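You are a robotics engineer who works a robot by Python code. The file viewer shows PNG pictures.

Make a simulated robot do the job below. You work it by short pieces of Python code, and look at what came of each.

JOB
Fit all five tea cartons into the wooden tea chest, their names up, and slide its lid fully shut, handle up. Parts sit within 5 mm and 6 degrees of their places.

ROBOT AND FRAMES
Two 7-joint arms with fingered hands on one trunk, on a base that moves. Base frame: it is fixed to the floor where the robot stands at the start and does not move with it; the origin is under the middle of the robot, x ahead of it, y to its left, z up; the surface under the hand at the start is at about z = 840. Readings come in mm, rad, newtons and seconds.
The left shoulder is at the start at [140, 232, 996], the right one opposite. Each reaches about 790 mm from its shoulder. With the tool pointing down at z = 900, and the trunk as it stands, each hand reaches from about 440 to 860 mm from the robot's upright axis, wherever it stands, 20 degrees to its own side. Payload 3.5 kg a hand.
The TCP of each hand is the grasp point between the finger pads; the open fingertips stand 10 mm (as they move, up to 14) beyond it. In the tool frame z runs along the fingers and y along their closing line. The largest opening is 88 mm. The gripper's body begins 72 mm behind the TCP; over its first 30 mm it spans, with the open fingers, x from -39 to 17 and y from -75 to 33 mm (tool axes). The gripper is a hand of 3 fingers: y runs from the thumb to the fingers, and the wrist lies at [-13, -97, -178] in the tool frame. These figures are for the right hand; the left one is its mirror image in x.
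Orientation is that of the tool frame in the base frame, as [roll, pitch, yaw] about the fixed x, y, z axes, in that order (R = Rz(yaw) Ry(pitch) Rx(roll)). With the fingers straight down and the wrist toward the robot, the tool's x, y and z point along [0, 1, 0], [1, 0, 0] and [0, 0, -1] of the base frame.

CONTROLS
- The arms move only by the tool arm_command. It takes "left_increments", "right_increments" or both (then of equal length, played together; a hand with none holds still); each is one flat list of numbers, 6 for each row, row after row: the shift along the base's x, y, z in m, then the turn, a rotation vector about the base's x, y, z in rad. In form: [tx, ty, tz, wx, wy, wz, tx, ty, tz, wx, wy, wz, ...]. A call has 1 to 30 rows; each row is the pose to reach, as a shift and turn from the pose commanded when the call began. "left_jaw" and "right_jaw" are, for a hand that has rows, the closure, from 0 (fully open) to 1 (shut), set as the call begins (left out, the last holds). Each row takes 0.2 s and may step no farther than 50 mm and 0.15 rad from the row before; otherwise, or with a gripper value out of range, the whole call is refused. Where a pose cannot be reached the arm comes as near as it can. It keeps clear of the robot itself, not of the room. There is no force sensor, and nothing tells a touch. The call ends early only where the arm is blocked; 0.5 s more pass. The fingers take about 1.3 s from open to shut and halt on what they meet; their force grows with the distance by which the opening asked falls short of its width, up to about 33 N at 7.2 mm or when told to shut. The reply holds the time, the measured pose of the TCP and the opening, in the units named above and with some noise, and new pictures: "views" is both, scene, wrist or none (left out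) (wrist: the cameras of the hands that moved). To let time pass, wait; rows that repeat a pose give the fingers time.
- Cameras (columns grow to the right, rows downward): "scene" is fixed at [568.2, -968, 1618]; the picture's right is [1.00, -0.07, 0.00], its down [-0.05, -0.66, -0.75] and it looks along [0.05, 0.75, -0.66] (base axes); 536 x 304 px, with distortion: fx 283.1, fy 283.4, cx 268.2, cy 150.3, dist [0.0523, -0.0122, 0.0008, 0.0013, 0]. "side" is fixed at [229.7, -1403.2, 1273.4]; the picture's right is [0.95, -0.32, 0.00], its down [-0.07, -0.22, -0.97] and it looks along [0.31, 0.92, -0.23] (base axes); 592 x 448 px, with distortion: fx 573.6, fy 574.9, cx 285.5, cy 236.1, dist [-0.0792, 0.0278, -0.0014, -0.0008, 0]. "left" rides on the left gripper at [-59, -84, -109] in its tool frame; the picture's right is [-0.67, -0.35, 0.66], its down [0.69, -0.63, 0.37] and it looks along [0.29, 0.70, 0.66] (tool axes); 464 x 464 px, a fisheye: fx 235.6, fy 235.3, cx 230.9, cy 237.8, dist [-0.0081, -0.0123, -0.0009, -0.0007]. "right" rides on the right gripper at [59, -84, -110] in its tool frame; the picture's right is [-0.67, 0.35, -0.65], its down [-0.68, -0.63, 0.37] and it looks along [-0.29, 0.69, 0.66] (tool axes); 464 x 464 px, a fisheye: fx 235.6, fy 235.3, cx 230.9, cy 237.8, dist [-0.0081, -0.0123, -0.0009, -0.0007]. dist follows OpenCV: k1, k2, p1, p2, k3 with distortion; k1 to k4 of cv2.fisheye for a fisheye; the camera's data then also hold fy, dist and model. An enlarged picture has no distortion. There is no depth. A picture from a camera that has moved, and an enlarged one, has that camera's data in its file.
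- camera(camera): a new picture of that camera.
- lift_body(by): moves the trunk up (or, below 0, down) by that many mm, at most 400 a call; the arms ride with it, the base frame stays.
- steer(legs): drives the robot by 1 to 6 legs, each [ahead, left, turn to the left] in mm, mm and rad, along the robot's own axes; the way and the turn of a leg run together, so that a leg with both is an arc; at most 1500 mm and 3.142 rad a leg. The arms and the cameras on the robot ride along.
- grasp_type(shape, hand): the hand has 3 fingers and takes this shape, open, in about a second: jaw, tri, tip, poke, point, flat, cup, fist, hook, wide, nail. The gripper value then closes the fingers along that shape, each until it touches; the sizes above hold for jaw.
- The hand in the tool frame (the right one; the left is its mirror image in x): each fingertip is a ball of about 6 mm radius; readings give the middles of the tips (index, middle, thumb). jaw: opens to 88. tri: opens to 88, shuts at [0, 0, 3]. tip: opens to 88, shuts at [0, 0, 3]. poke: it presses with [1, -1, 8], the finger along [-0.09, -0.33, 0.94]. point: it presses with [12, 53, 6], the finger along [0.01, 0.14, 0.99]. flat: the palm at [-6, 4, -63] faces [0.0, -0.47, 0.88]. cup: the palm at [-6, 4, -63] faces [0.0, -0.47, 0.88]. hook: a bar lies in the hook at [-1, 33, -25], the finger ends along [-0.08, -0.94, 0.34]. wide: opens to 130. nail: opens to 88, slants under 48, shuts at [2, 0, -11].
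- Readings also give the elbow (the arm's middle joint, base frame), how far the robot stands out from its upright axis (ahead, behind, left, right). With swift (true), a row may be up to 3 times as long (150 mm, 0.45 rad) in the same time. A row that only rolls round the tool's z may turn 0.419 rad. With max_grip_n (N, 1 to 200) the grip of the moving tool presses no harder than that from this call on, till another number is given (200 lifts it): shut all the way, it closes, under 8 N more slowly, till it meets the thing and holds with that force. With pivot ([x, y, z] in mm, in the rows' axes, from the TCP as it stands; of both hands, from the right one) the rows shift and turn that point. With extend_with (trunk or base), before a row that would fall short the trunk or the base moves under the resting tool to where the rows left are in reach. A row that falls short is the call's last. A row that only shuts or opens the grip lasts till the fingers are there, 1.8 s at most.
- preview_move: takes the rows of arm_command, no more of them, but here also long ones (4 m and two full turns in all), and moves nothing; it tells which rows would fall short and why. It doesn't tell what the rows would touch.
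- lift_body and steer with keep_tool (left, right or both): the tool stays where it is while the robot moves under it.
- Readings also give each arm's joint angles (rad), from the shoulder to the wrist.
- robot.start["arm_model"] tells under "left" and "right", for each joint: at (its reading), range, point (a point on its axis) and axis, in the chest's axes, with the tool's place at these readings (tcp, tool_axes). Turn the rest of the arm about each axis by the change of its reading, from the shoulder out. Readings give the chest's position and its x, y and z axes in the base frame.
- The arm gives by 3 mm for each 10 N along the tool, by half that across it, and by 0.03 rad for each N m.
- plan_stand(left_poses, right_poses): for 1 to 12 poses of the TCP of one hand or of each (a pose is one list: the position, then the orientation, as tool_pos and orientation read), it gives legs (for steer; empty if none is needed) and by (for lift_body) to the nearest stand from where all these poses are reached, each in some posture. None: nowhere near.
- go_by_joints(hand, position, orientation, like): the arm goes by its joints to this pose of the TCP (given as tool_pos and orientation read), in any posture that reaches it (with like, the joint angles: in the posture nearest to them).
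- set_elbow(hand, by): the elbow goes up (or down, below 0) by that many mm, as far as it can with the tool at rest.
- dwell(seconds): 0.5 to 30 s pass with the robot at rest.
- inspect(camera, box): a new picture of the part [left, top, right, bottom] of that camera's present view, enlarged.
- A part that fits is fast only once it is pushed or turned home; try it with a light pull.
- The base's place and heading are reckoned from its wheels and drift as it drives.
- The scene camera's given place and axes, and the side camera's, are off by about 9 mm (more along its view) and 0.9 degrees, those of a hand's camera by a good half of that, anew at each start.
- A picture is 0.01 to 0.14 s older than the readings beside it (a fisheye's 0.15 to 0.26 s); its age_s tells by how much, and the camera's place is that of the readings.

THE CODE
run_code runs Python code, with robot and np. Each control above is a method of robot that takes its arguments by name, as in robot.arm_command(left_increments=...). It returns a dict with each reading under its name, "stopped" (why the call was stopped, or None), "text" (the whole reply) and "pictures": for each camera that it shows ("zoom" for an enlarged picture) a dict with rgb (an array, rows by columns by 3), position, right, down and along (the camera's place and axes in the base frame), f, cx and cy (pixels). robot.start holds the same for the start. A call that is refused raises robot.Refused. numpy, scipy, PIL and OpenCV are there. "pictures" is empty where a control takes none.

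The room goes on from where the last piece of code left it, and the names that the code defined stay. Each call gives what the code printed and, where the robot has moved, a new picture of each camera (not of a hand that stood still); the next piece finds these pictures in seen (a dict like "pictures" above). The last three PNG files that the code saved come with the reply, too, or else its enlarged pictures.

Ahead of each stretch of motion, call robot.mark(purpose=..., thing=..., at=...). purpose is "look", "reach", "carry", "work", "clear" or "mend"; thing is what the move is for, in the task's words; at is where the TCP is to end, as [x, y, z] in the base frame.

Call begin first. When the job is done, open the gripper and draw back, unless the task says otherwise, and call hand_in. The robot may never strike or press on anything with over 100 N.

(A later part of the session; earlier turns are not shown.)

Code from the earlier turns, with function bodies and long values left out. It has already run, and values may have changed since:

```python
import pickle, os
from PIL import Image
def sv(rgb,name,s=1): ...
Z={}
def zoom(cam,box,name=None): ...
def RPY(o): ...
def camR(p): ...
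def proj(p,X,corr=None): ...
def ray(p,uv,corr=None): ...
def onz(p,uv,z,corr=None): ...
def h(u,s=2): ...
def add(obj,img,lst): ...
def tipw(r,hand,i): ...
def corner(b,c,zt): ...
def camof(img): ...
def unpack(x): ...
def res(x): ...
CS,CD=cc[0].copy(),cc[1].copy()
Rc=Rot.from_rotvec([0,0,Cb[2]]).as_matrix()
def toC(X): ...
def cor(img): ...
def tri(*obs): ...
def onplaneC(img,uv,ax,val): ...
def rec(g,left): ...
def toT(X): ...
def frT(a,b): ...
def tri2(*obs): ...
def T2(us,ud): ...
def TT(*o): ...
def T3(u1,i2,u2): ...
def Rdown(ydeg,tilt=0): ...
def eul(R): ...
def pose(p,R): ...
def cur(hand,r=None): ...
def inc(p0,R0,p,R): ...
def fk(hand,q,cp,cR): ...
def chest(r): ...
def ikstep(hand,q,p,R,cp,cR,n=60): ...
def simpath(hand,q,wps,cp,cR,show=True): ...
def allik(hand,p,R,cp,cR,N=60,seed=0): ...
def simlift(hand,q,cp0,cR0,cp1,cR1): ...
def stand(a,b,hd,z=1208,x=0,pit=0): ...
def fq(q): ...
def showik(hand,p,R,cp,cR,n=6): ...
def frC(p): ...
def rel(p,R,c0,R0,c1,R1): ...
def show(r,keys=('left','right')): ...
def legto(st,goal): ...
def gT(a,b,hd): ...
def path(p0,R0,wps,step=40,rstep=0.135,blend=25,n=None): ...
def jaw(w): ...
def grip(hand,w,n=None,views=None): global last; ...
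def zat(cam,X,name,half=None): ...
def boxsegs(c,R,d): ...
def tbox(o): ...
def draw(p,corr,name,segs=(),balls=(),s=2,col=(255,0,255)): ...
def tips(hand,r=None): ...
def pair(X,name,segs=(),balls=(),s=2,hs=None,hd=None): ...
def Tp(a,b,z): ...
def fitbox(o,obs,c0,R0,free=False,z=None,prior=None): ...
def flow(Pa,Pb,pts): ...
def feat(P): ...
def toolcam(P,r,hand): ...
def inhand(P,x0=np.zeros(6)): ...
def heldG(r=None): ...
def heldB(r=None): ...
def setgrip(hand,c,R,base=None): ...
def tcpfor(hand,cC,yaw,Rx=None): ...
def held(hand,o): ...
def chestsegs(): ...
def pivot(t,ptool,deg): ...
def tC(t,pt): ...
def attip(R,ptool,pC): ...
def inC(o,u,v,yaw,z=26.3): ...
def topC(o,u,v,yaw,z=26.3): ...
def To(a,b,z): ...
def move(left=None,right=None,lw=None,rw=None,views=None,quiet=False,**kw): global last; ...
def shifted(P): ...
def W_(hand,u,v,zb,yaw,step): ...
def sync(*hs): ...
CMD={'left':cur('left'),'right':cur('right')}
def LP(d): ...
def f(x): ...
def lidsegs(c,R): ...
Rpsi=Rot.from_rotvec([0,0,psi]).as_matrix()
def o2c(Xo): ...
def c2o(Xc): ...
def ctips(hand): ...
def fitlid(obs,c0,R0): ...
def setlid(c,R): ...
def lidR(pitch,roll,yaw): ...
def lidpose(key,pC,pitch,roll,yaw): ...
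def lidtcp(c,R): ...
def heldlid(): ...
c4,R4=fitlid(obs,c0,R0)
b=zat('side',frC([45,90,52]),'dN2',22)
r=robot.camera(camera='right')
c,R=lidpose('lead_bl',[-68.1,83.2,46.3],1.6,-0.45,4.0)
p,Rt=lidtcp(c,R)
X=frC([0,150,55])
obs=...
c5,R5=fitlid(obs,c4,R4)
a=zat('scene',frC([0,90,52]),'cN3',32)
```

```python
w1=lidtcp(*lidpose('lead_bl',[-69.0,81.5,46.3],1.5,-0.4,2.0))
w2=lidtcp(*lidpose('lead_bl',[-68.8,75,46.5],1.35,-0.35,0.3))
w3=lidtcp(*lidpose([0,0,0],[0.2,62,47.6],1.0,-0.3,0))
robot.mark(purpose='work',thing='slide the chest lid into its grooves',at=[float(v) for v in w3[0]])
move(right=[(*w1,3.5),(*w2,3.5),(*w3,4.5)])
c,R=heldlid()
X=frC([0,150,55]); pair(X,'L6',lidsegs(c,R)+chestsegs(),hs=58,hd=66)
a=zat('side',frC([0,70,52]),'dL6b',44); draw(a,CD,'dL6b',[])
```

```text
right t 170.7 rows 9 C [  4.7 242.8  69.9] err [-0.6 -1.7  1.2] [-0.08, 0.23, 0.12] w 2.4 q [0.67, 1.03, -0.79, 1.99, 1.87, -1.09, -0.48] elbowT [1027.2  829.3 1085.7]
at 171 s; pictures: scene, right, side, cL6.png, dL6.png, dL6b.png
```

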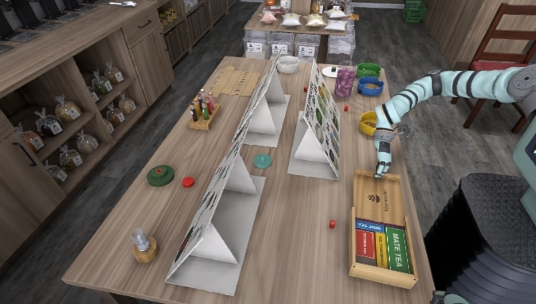

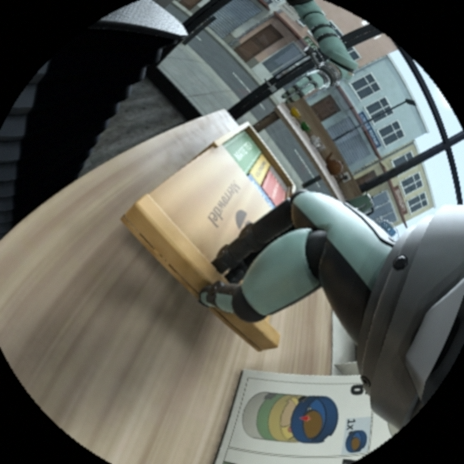

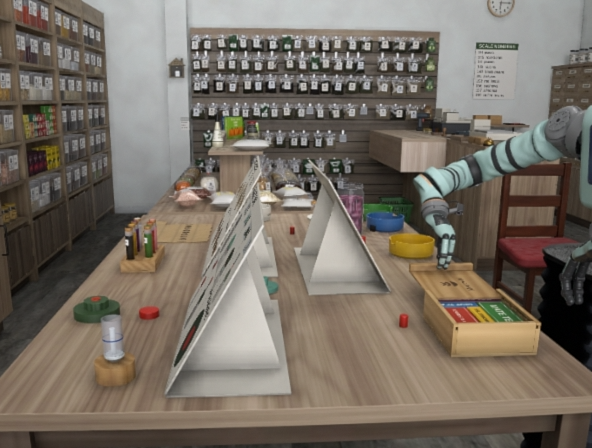

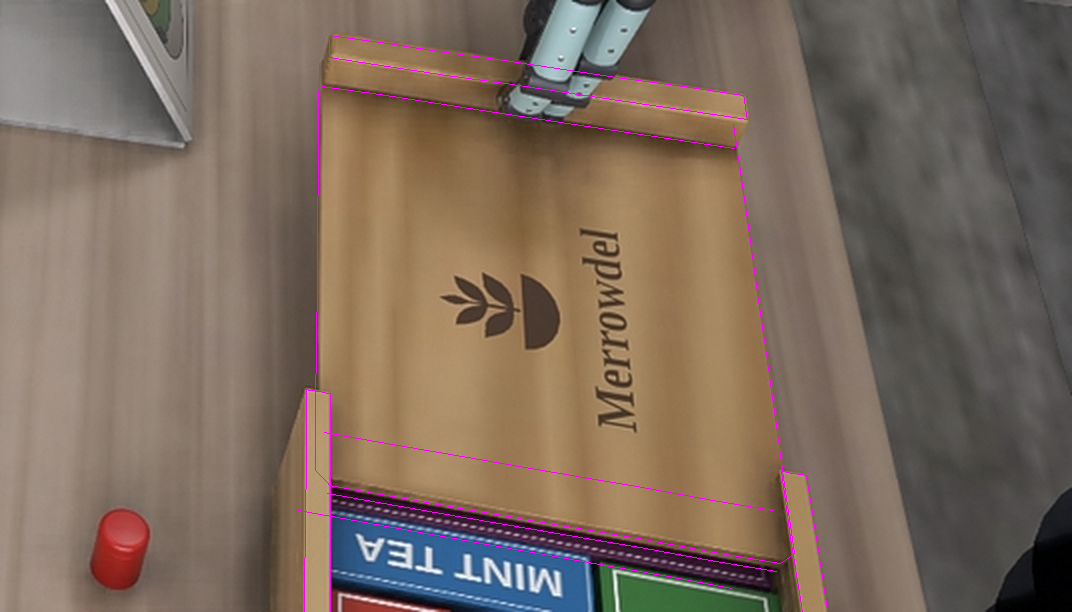

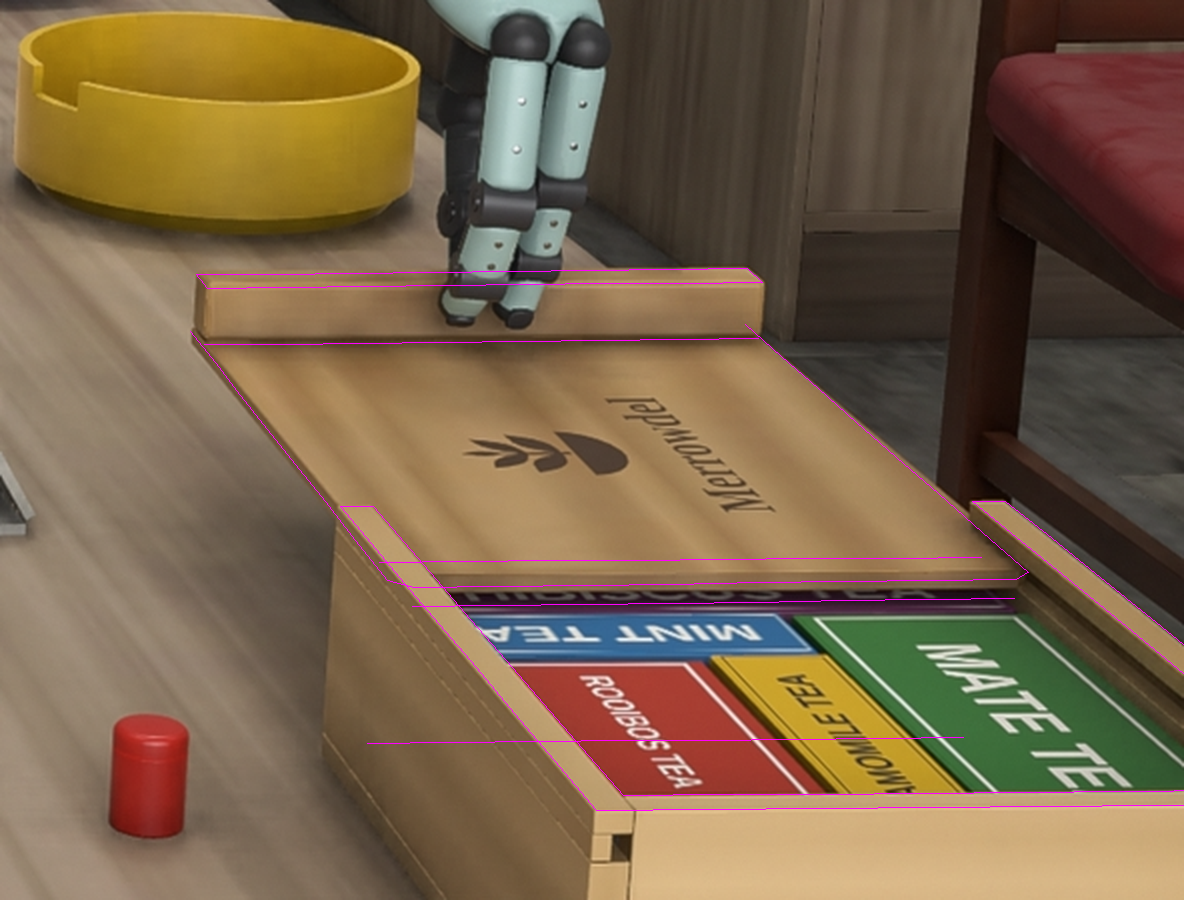

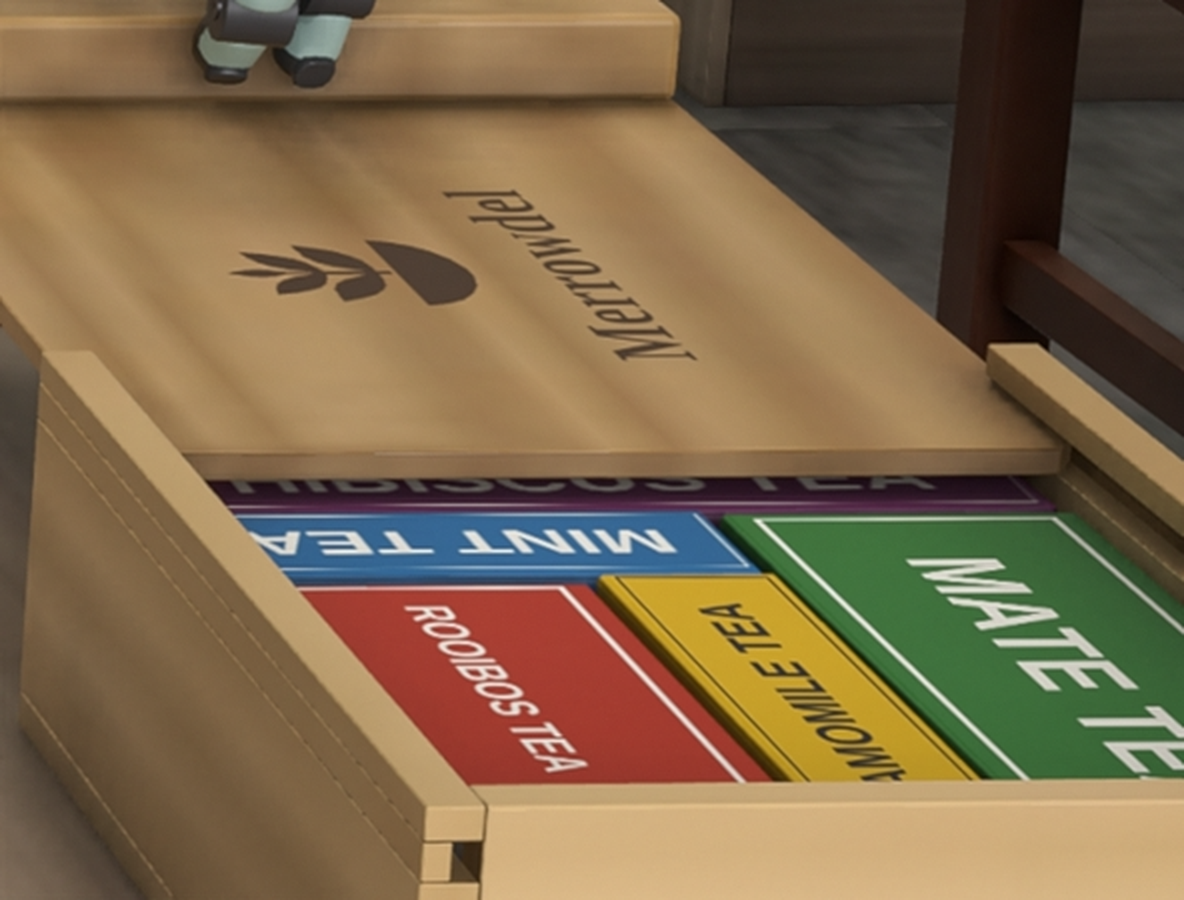

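```python
w1=lidtcp(*lidpose([0,0,0],[0.1,40,48.9],0.55,-0.3,0))
w2=lidtcp(*lidpose([0,0,0],[0.0,5,49.8],0.25,-0.3,0))
robot.mark(purpose='work',thing='slide the chest lid shut',at=[float(v) for v in w2[0]])
move(right=[(*w1,7.5),(*w2,9)])
c,R=heldlid()
X=frC([0,80,55]); pair(X,'L7',lidsegs(c,R)+chestsegs(),hs=70,hd=74)
```

```text
right t 173.4 rows 8 C [  4.4 187.   69. ] err [ 0.6 -1.1  0.5] [0.2, -0.04, 0.15] w 2.5 q [0.76, 0.89, -0.87, 1.97, 1.74, -1.09, -0.33] elbowT [ 998.3  795.9 1070.3]
at 173 s; pictures: scene, right, side, cL7.png, dL7.png
```

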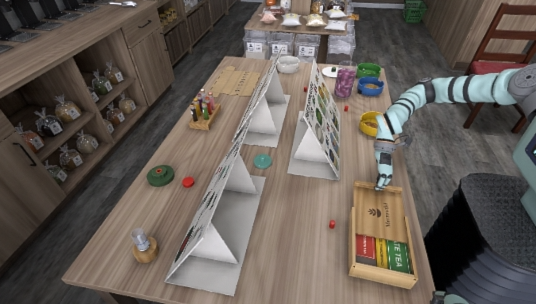

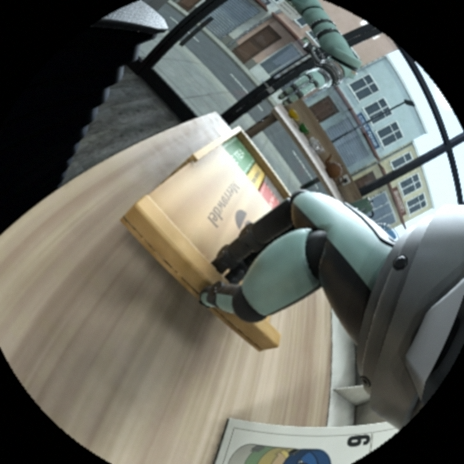

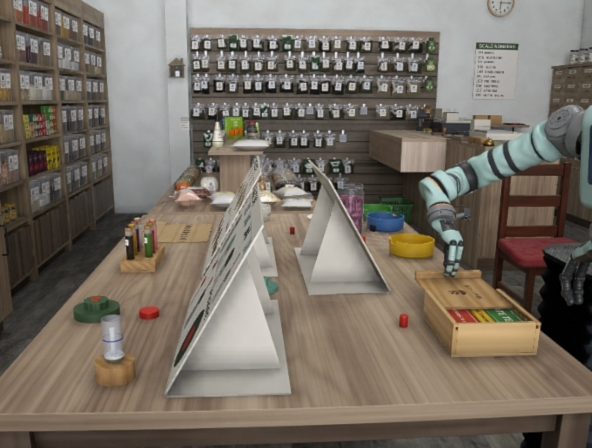

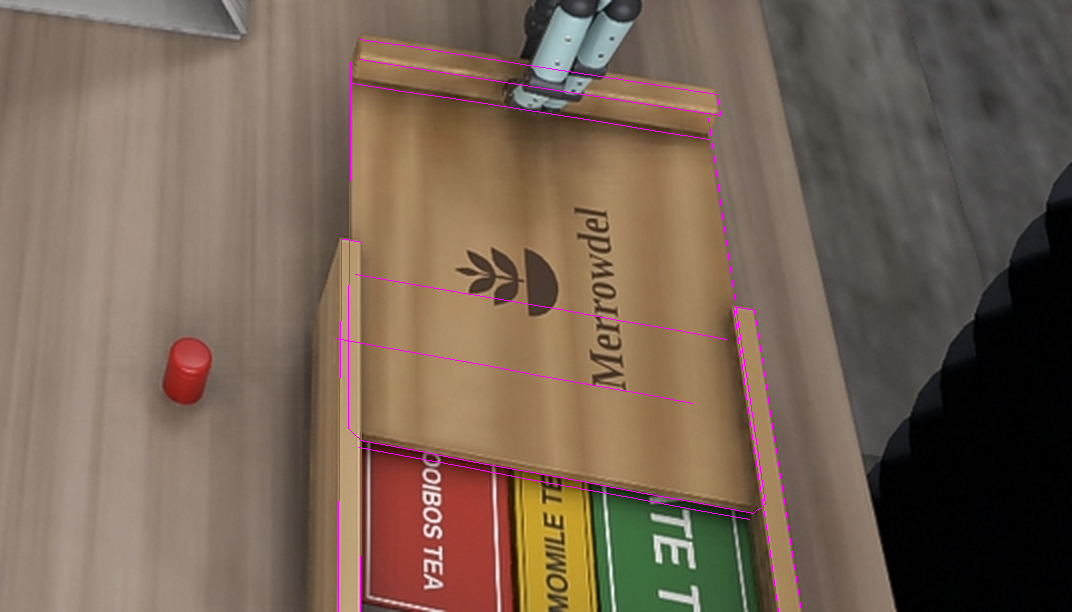

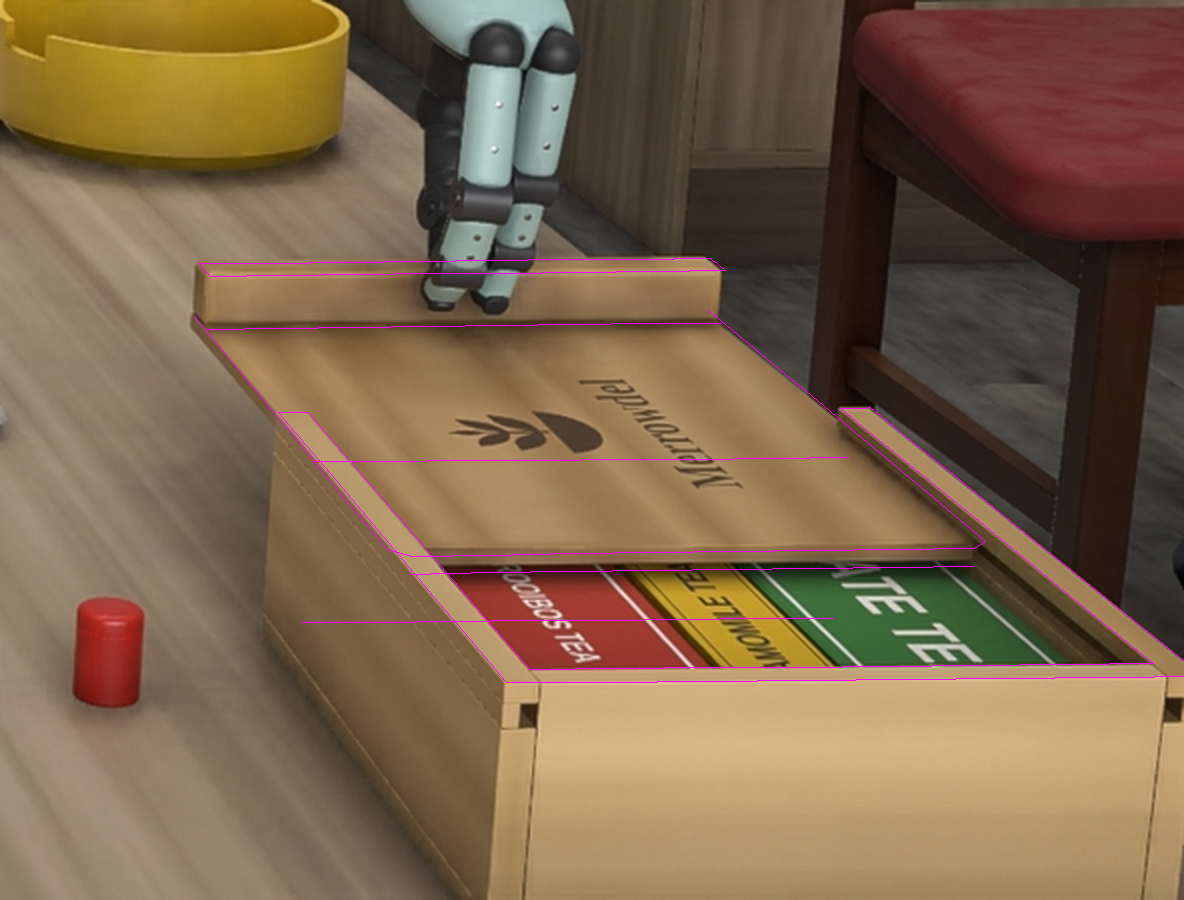

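```python
w1=lidtcp(*lidpose([0,0,0],[0.1,-73,50.1],0.1,-0.2,0))
w2=lidtcp(*lidpose([0,0,0],[0.1,-85.5,50.1],0.1,-0.2,0))
robot.mark(purpose='work',thing='slide the chest lid shut',at=[float(v) for v in w2[0]])
move(right=[(*w1,13.1),(*w2,4.3)])
c,R=heldlid()
X=frC([0,0,55]); pair(X,'L8',chestsegs(),hs=70,hd=76)
a=zat('scene',frC([0,-80,58]),'cL8b',40); draw(a,CS,'cL8b',[])
```

```text
right t 175.7 rows 10 C [ 1.4 95.  68.4] err [-1.1 -2.2  0.1] [0.22, 0.08, 0.04] w 2.5 q [0.89, 0.65, -0.97, 1.86, 1.55, -1.1, -0.12] elbowT [ 955.1  726.9 1051.2]
at 176 s; pictures: scene, right, side, cL8.png, dL8.png, cL8b.png
```

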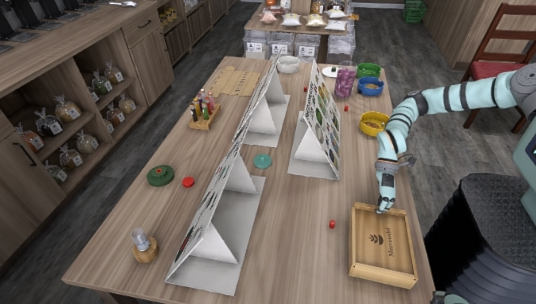

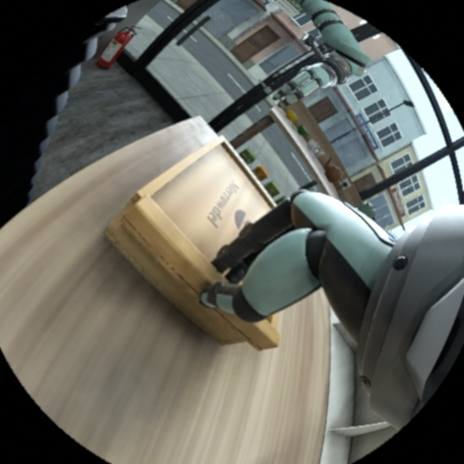

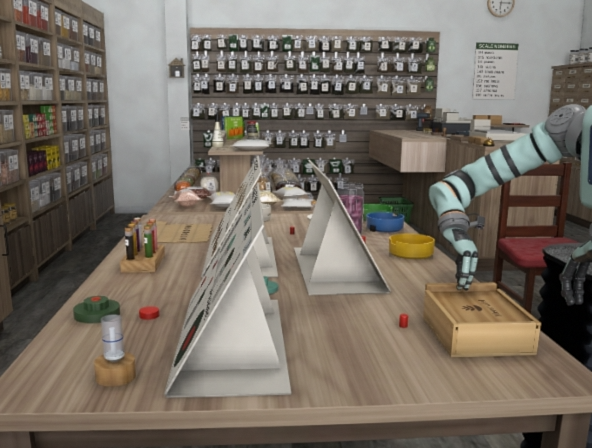

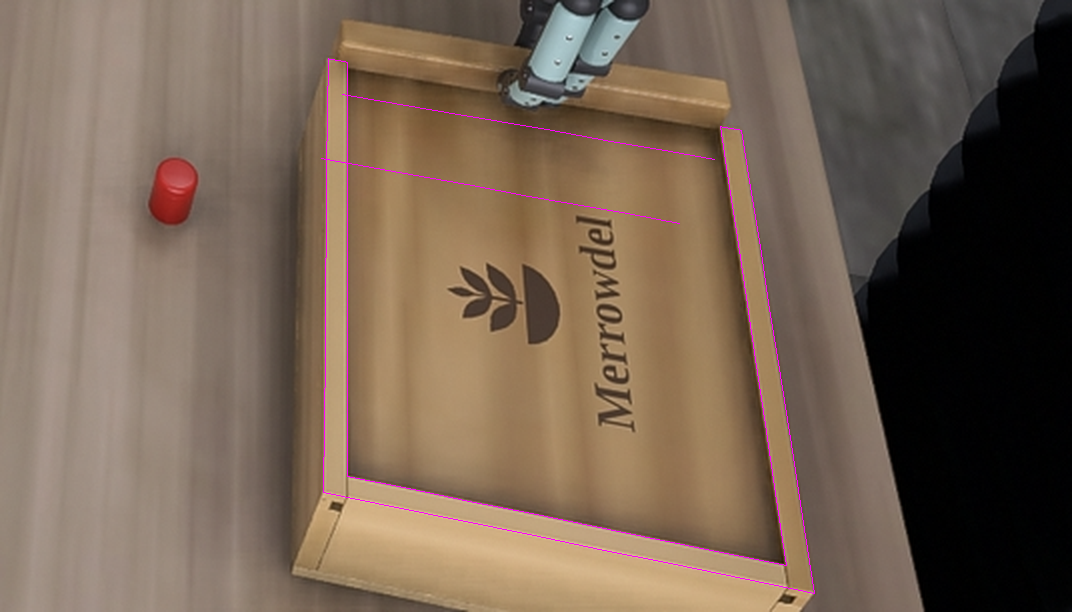

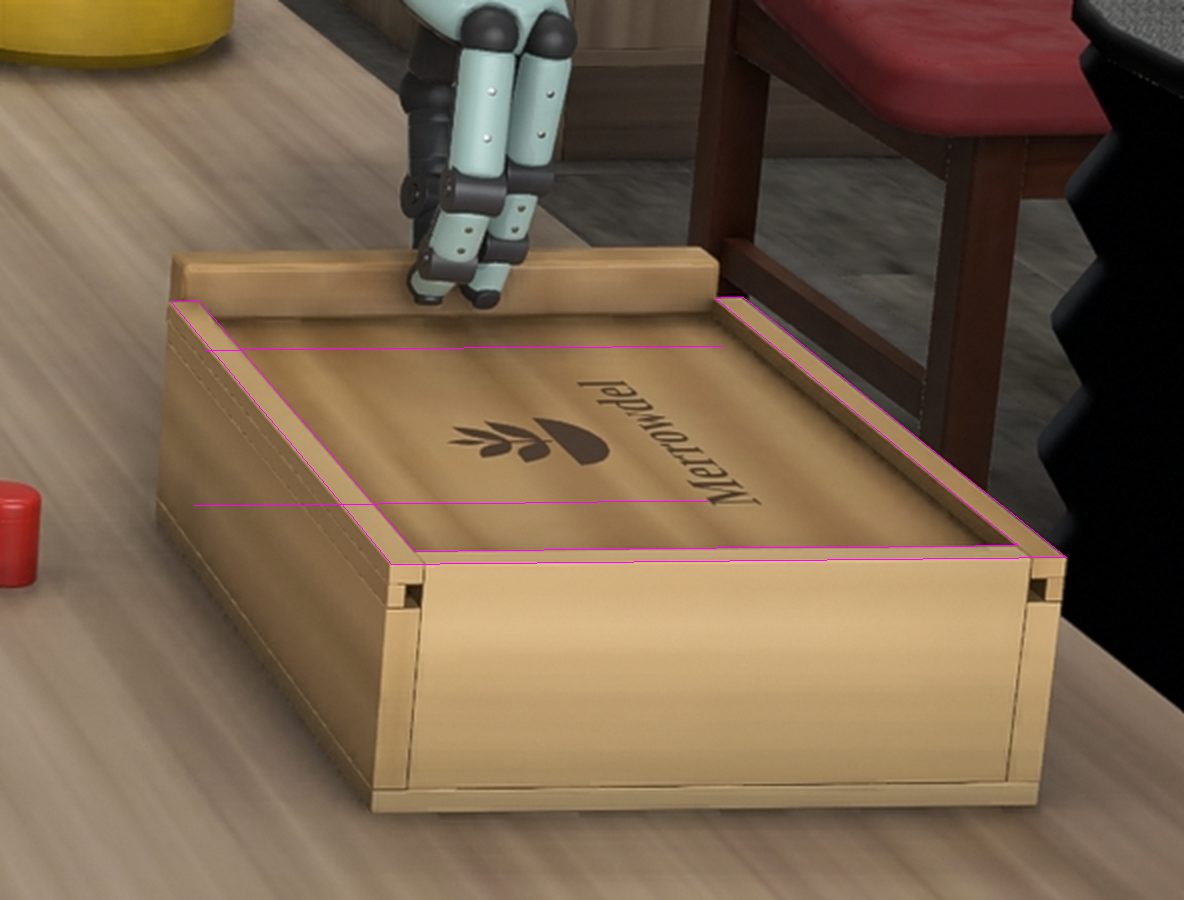

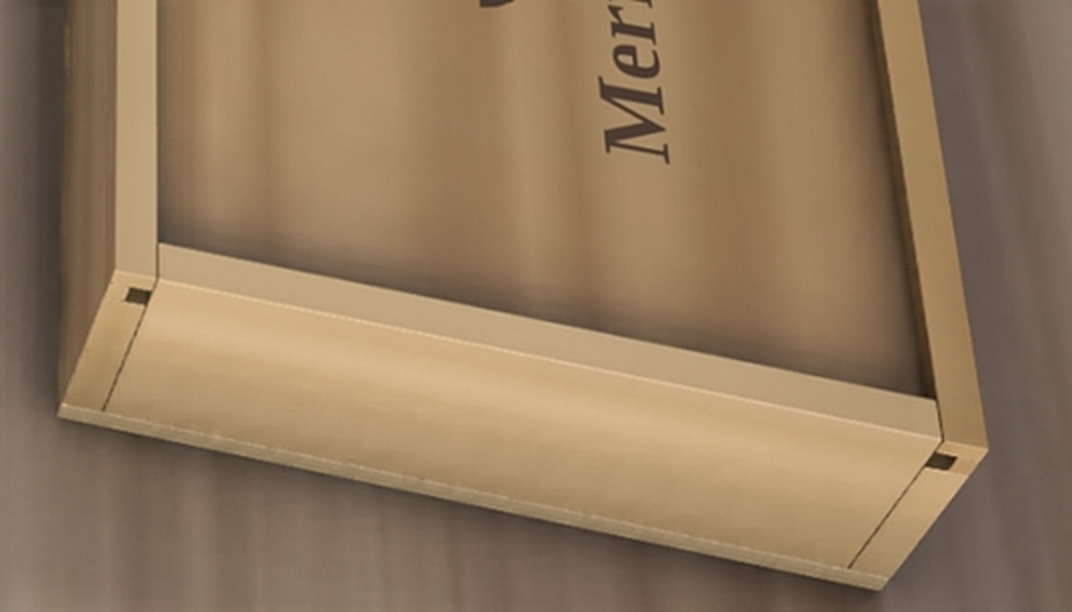

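```python
obs={'cL8':dict(hbtl=(343,19),hftl=(341,40),hbtr=(725,82),hftr=(730,105)),
'dL8':dict(hbtl=(173,253),hftl=(186,266),hbtr=(701,246),hftr=(719,261))}
c8,R8=fitlid(obs,*heldlid())
print({k:toC(tri(('cL8',obs['cL8'][k]),('dL8',obs['dL8'][k]))).round(1).tolist() for k in obs['cL8']})
a=zat('side',frC([-70,92,58]),'dE1',14); draw(a,CD,'dE1',[])
a=zat('scene',frC([0,92,58]),'cE1',32); draw(a,CS,'cE1',[])
r=robot.inspect(camera='right',box=[90,150,180,240]); Z['rE']=r['pictures']['zoom']; Image.fromarray(Z['rE']['rgb']).resize((928,928),Image.LANCZOS).save('rE.png')
```

```text
lid rms 0.45 max 0.80 rot(pitch,roll,yaw) [-0.5, -0.08, 0.38]
   {'lead_bl': [-68.9, -82.7, 52.0], 'lead_br': [68.6, -81.8, 52.2], 'back_bl': [-74.8, 105.2, 50.3], 'back_br': [72.0, 106.2, 50.5]}
Traceback (most recent call last):
  File "code93", line 4, in <module>
    print({k:toC(tri(('cL8',obs['cL8'][k]),('dL8',obs['dL8'][k]))).round(1).tolist() for k in obs['cL8']})
             ~~~^^^^^^^^^^^^^^^^^^^^^^^^^^^^^^^^^^^^^^^^^^^^^^^^^^
  File "code10", line 4, in toC
    def toC(X): return (np.array(X)-Oc)@Rc
                        ~~~~~~~~^^^
ValueError: setting an array element with a sequence. The requested array has an inhomogeneous shape after 1 dimensions. The detected shape was (2,) + inhomogeneous part.
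at 176 s; pictures: none, as the robot has not moved
```

```python
print({k:(toC(tri(('cL8',obs['cL8'][k]),('dL8',obs['dL8'][k]))[0]).round(1).tolist()) for k in obs['cL8']})
a=zat('side',frC([-70,92,58]),'dE1',14); draw(a,CD,'dE1',[])
a=zat('scene',frC([0,92,58]),'cE1',32); draw(a,CS,'cE1',[])
r=robot.inspect(camera='right',box=[95,160,185,250]); Z['rE']=r['pictures']['zoom']; Image.fromarray(Z['rE']['rgb']).resize((928,928),Image.LANCZOS).save('rE.png')
```

```text
{'hbtl': [-73.8, 105.4, 70.2], 'hftl': [-74.0, 94.3, 70.2], 'hbtr': [70.4, 105.1, 71.2], 'hftr': [71.3, 95.1, 70.3]}
at 176 s; pictures: dE1.png, cE1.png, rE.png
```

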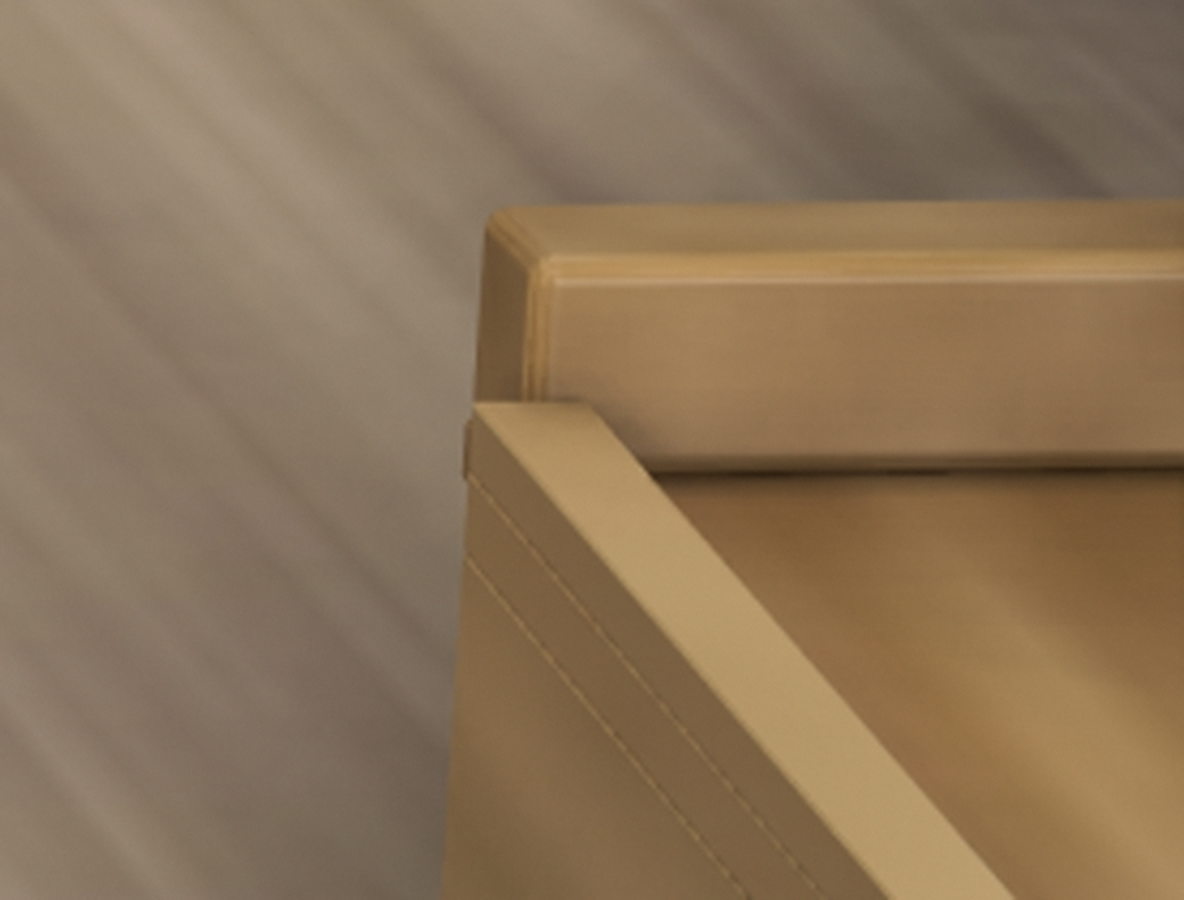

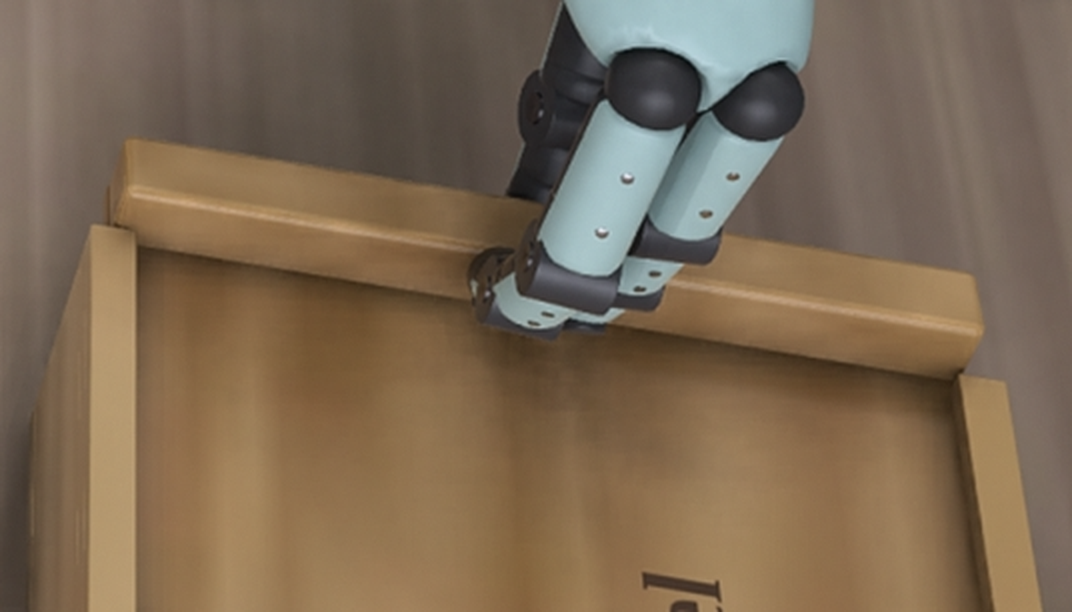

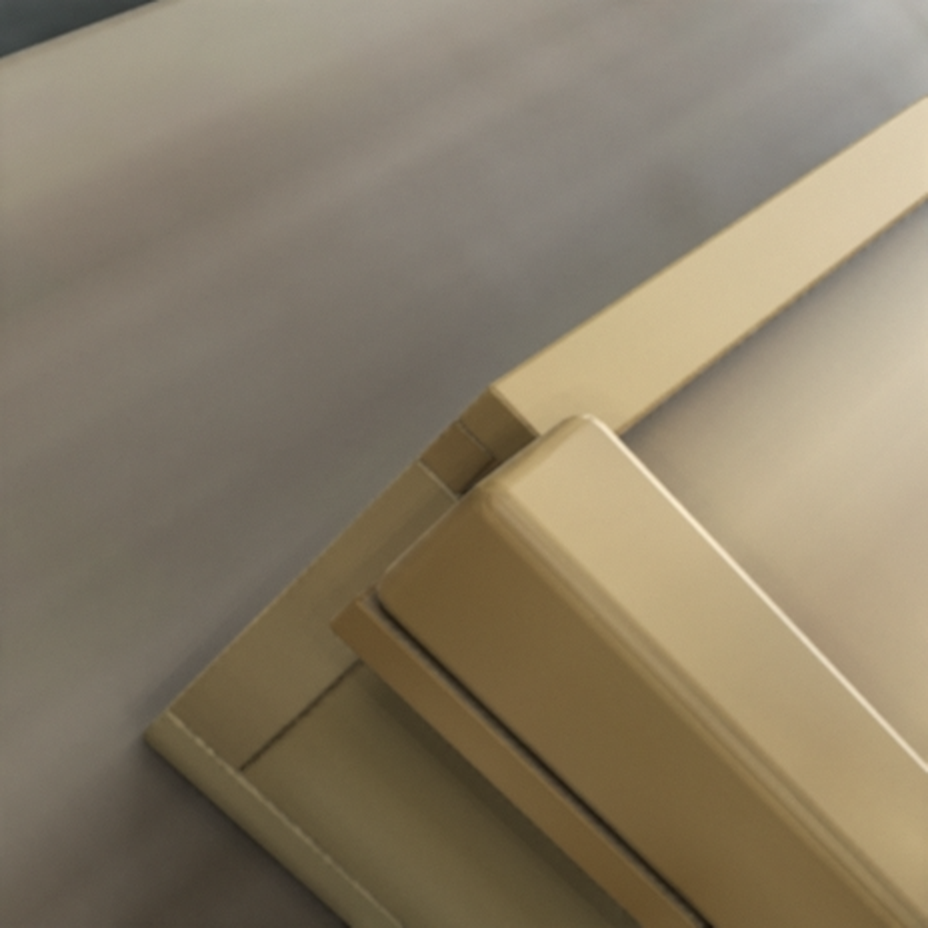

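```python
w=lidtcp(*lidpose([0,0,0],[0.6,-89.5,50.1],0.1,-0.2,0))
robot.mark(purpose='work',thing='press the chest lid fully home',at=[float(v) for v in w[0]])
move(right=[(*w,2.1)])
X=frC([0,0,55]); pair(X,'L9',chestsegs(),hs=70,hd=76)
a=zat('scene',frC([0,92,58]),'cE2',32); draw(a,CS,'cE2',[])
```

```text
right t 176.7 rows 3 C [ 3.  93.  68.4] err [ 0.7 -0.7  0.1] [0.14, 0.23, 0.05] w 2.5 q [0.89, 0.64, -0.98, 1.86, 1.54, -1.1, -0.11] elbowT [ 954.8  724.3 1054.9]
at 177 s; pictures: scene, right, side, cL9.png, dL9.png, cE2.png
```

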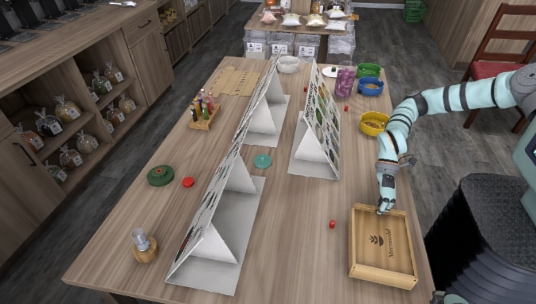

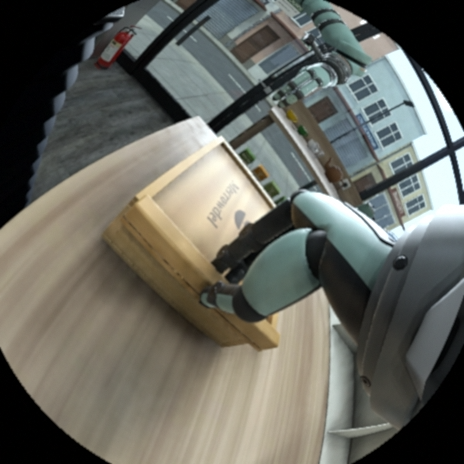

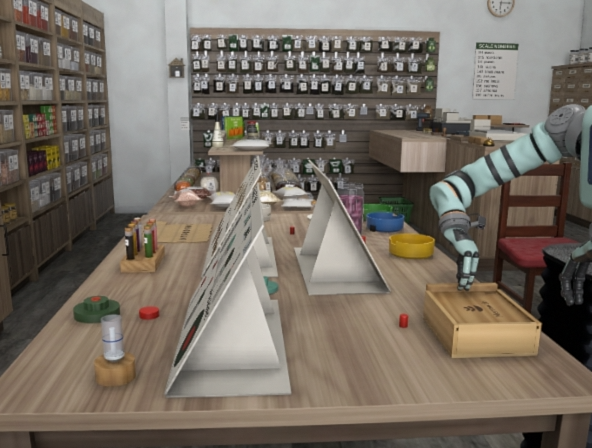

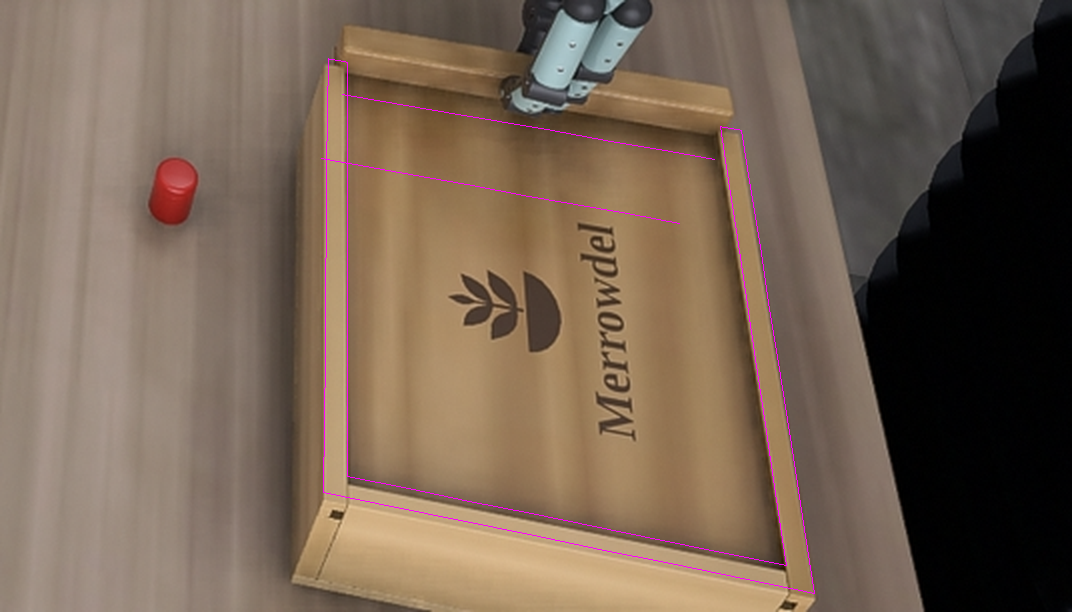

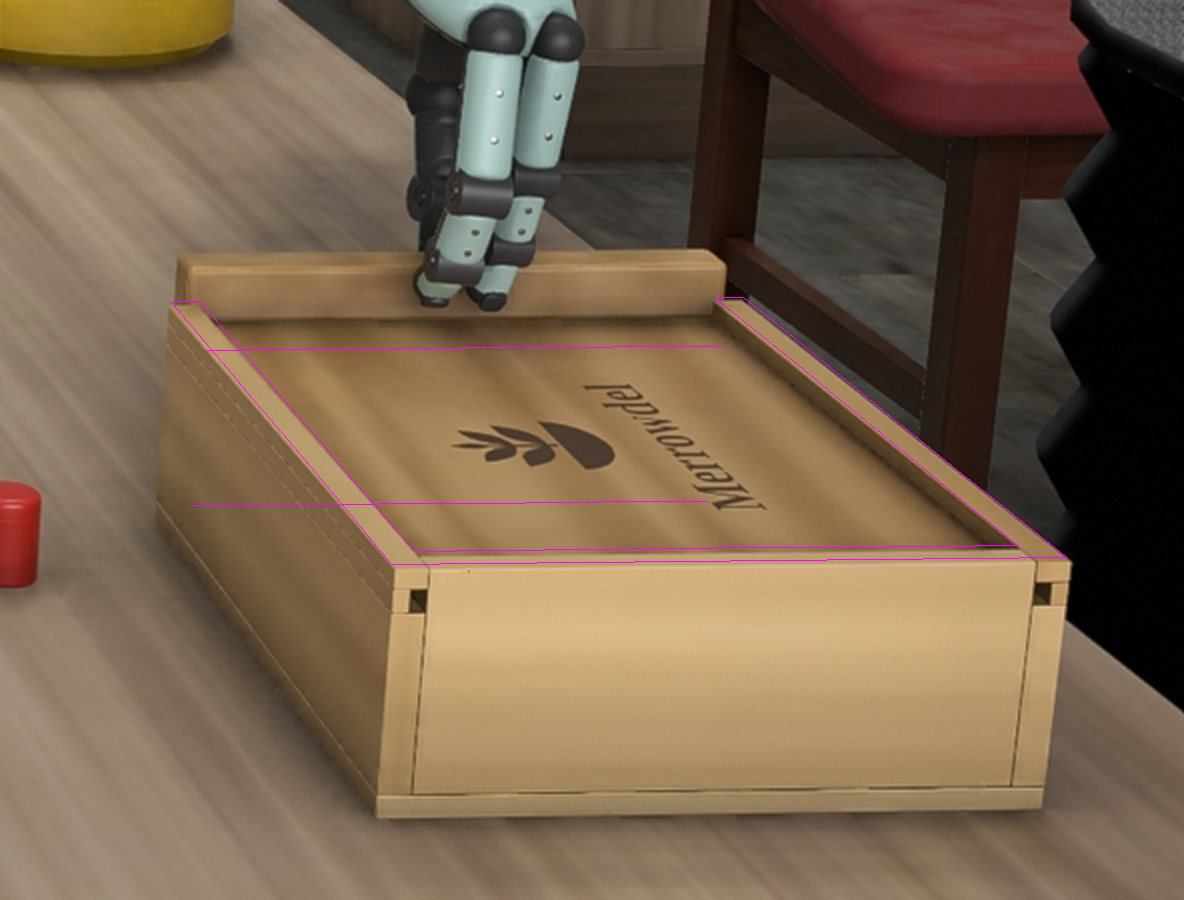

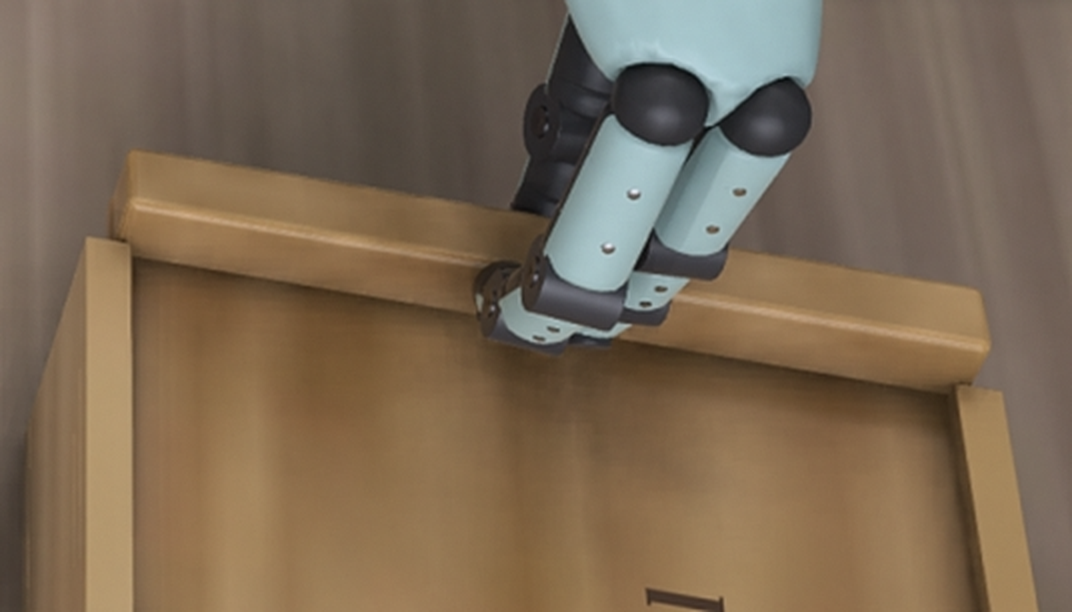

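```python
r=robot.inspect(camera='right',box=[205,128,285,208]); Z['rE2']=r['pictures']['zoom']; Image.fromarray(Z['rE2']['rgb']).resize((928,928),Image.LANCZOS).save('rE2.png')
r=robot.inspect(camera='right',box=[95,160,185,250]); Z['rE3']=r['pictures']['zoom']; Image.fromarray(Z['rE3']['rgb']).resize((928,928),Image.LANCZOS).save('rE3.png')
r=robot.camera(camera='left'); Z['lE']=r['pictures']['left']; Image.fromarray(Z['lE']['rgb']).resize((928,928),Image.LANCZOS).save('lE.png')
```

```text
at 177 s; pictures: rE2.png, rE3.png, lE.png
```

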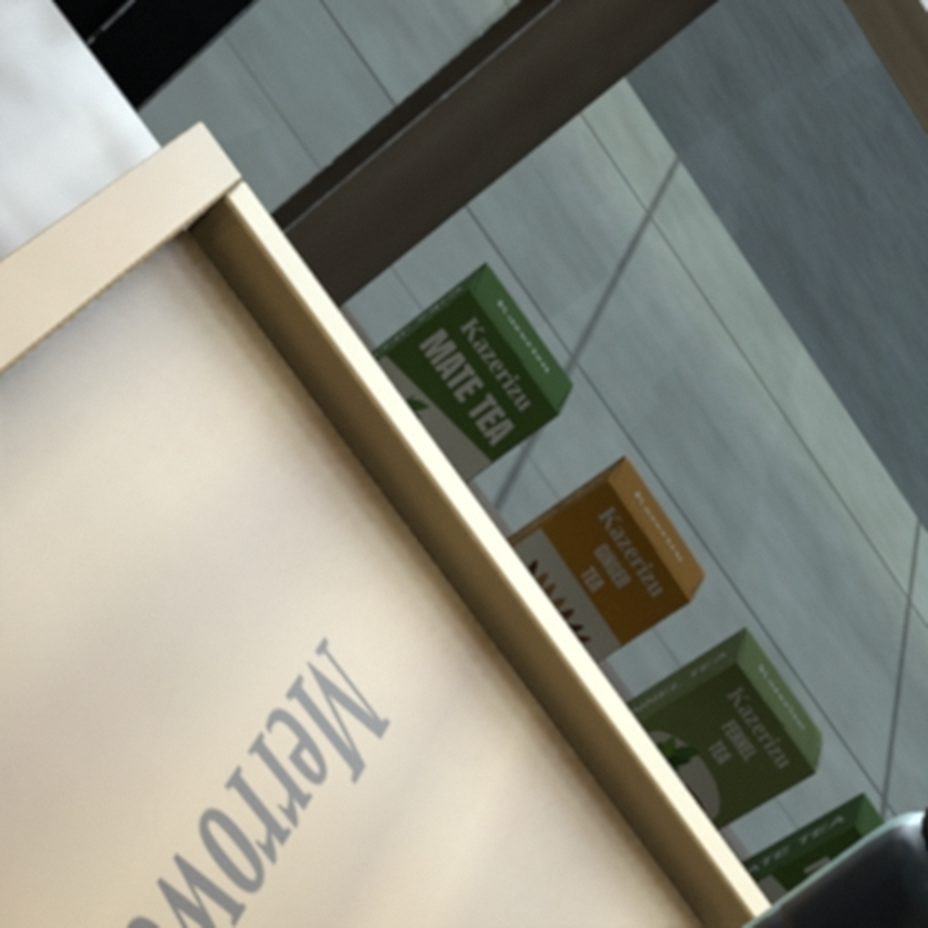

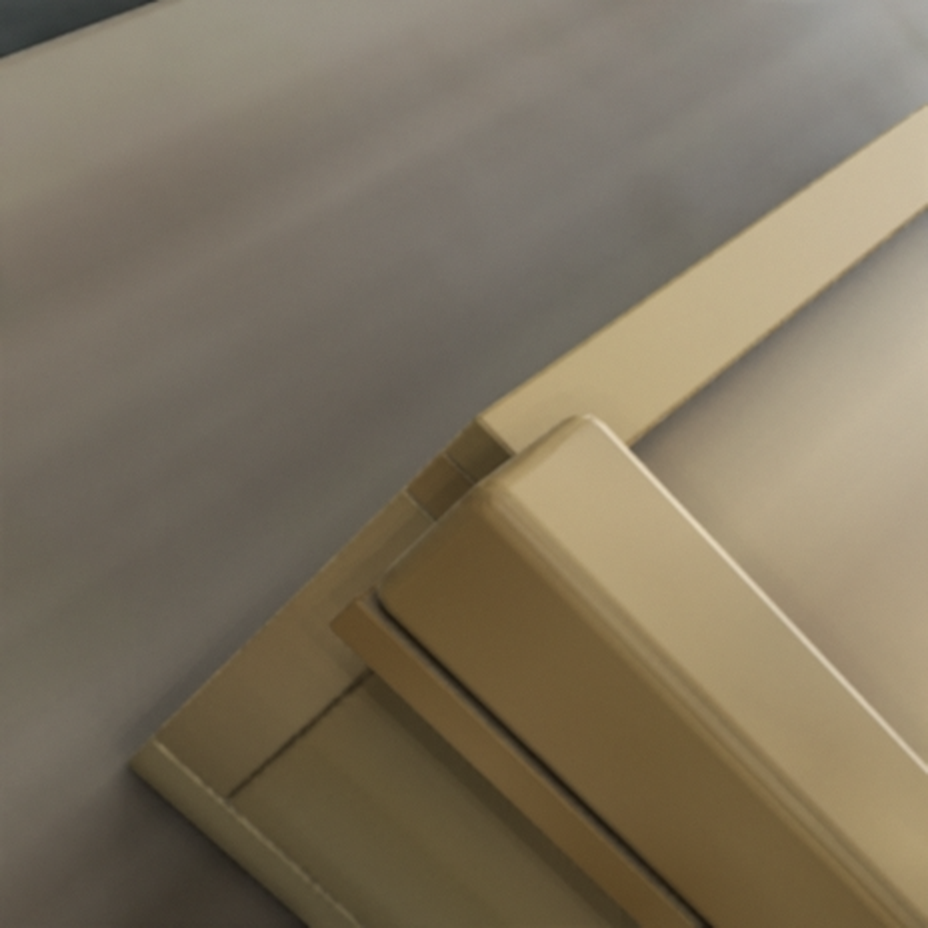

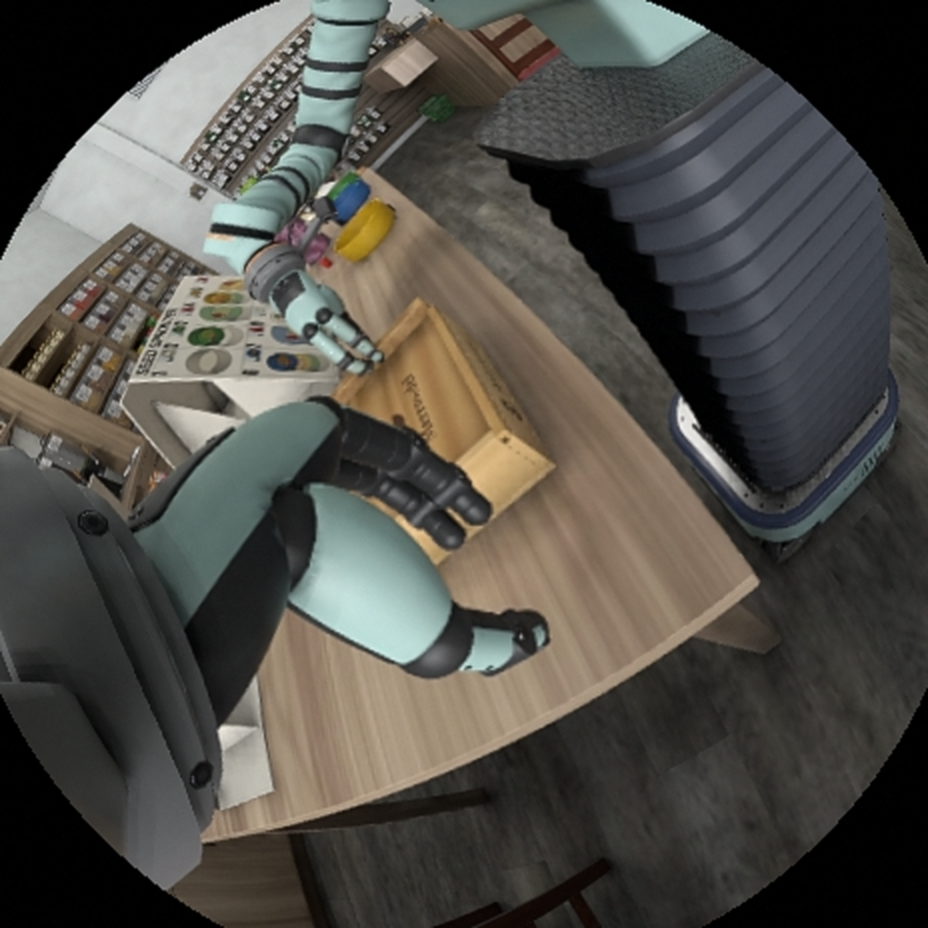

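```python
p,Rt=CMD['right']
print('tool axes in C',(Rc.T@Rpsi@Rt).round(2))
print('tips',[toC(t).round(1).tolist() for t in ctips('right')])
print('T',toT(p), 'left',toT(CMD['left'][0]))
```

```text
tool axes in C [[ 1.   0.  -0.1]
 [ 0.  -1.  -0.1]
 [-0.1  0.1 -1. ]]
tips [[7.1, 89.4, 66.0], [-6.3, 88.5, 67.3], [1.9, 108.9, 64.3]]
T [827.1 343.3 909.6] left [889.6  27.9 982.7]
at 177 s; pictures: none, as the robot has not moved
```

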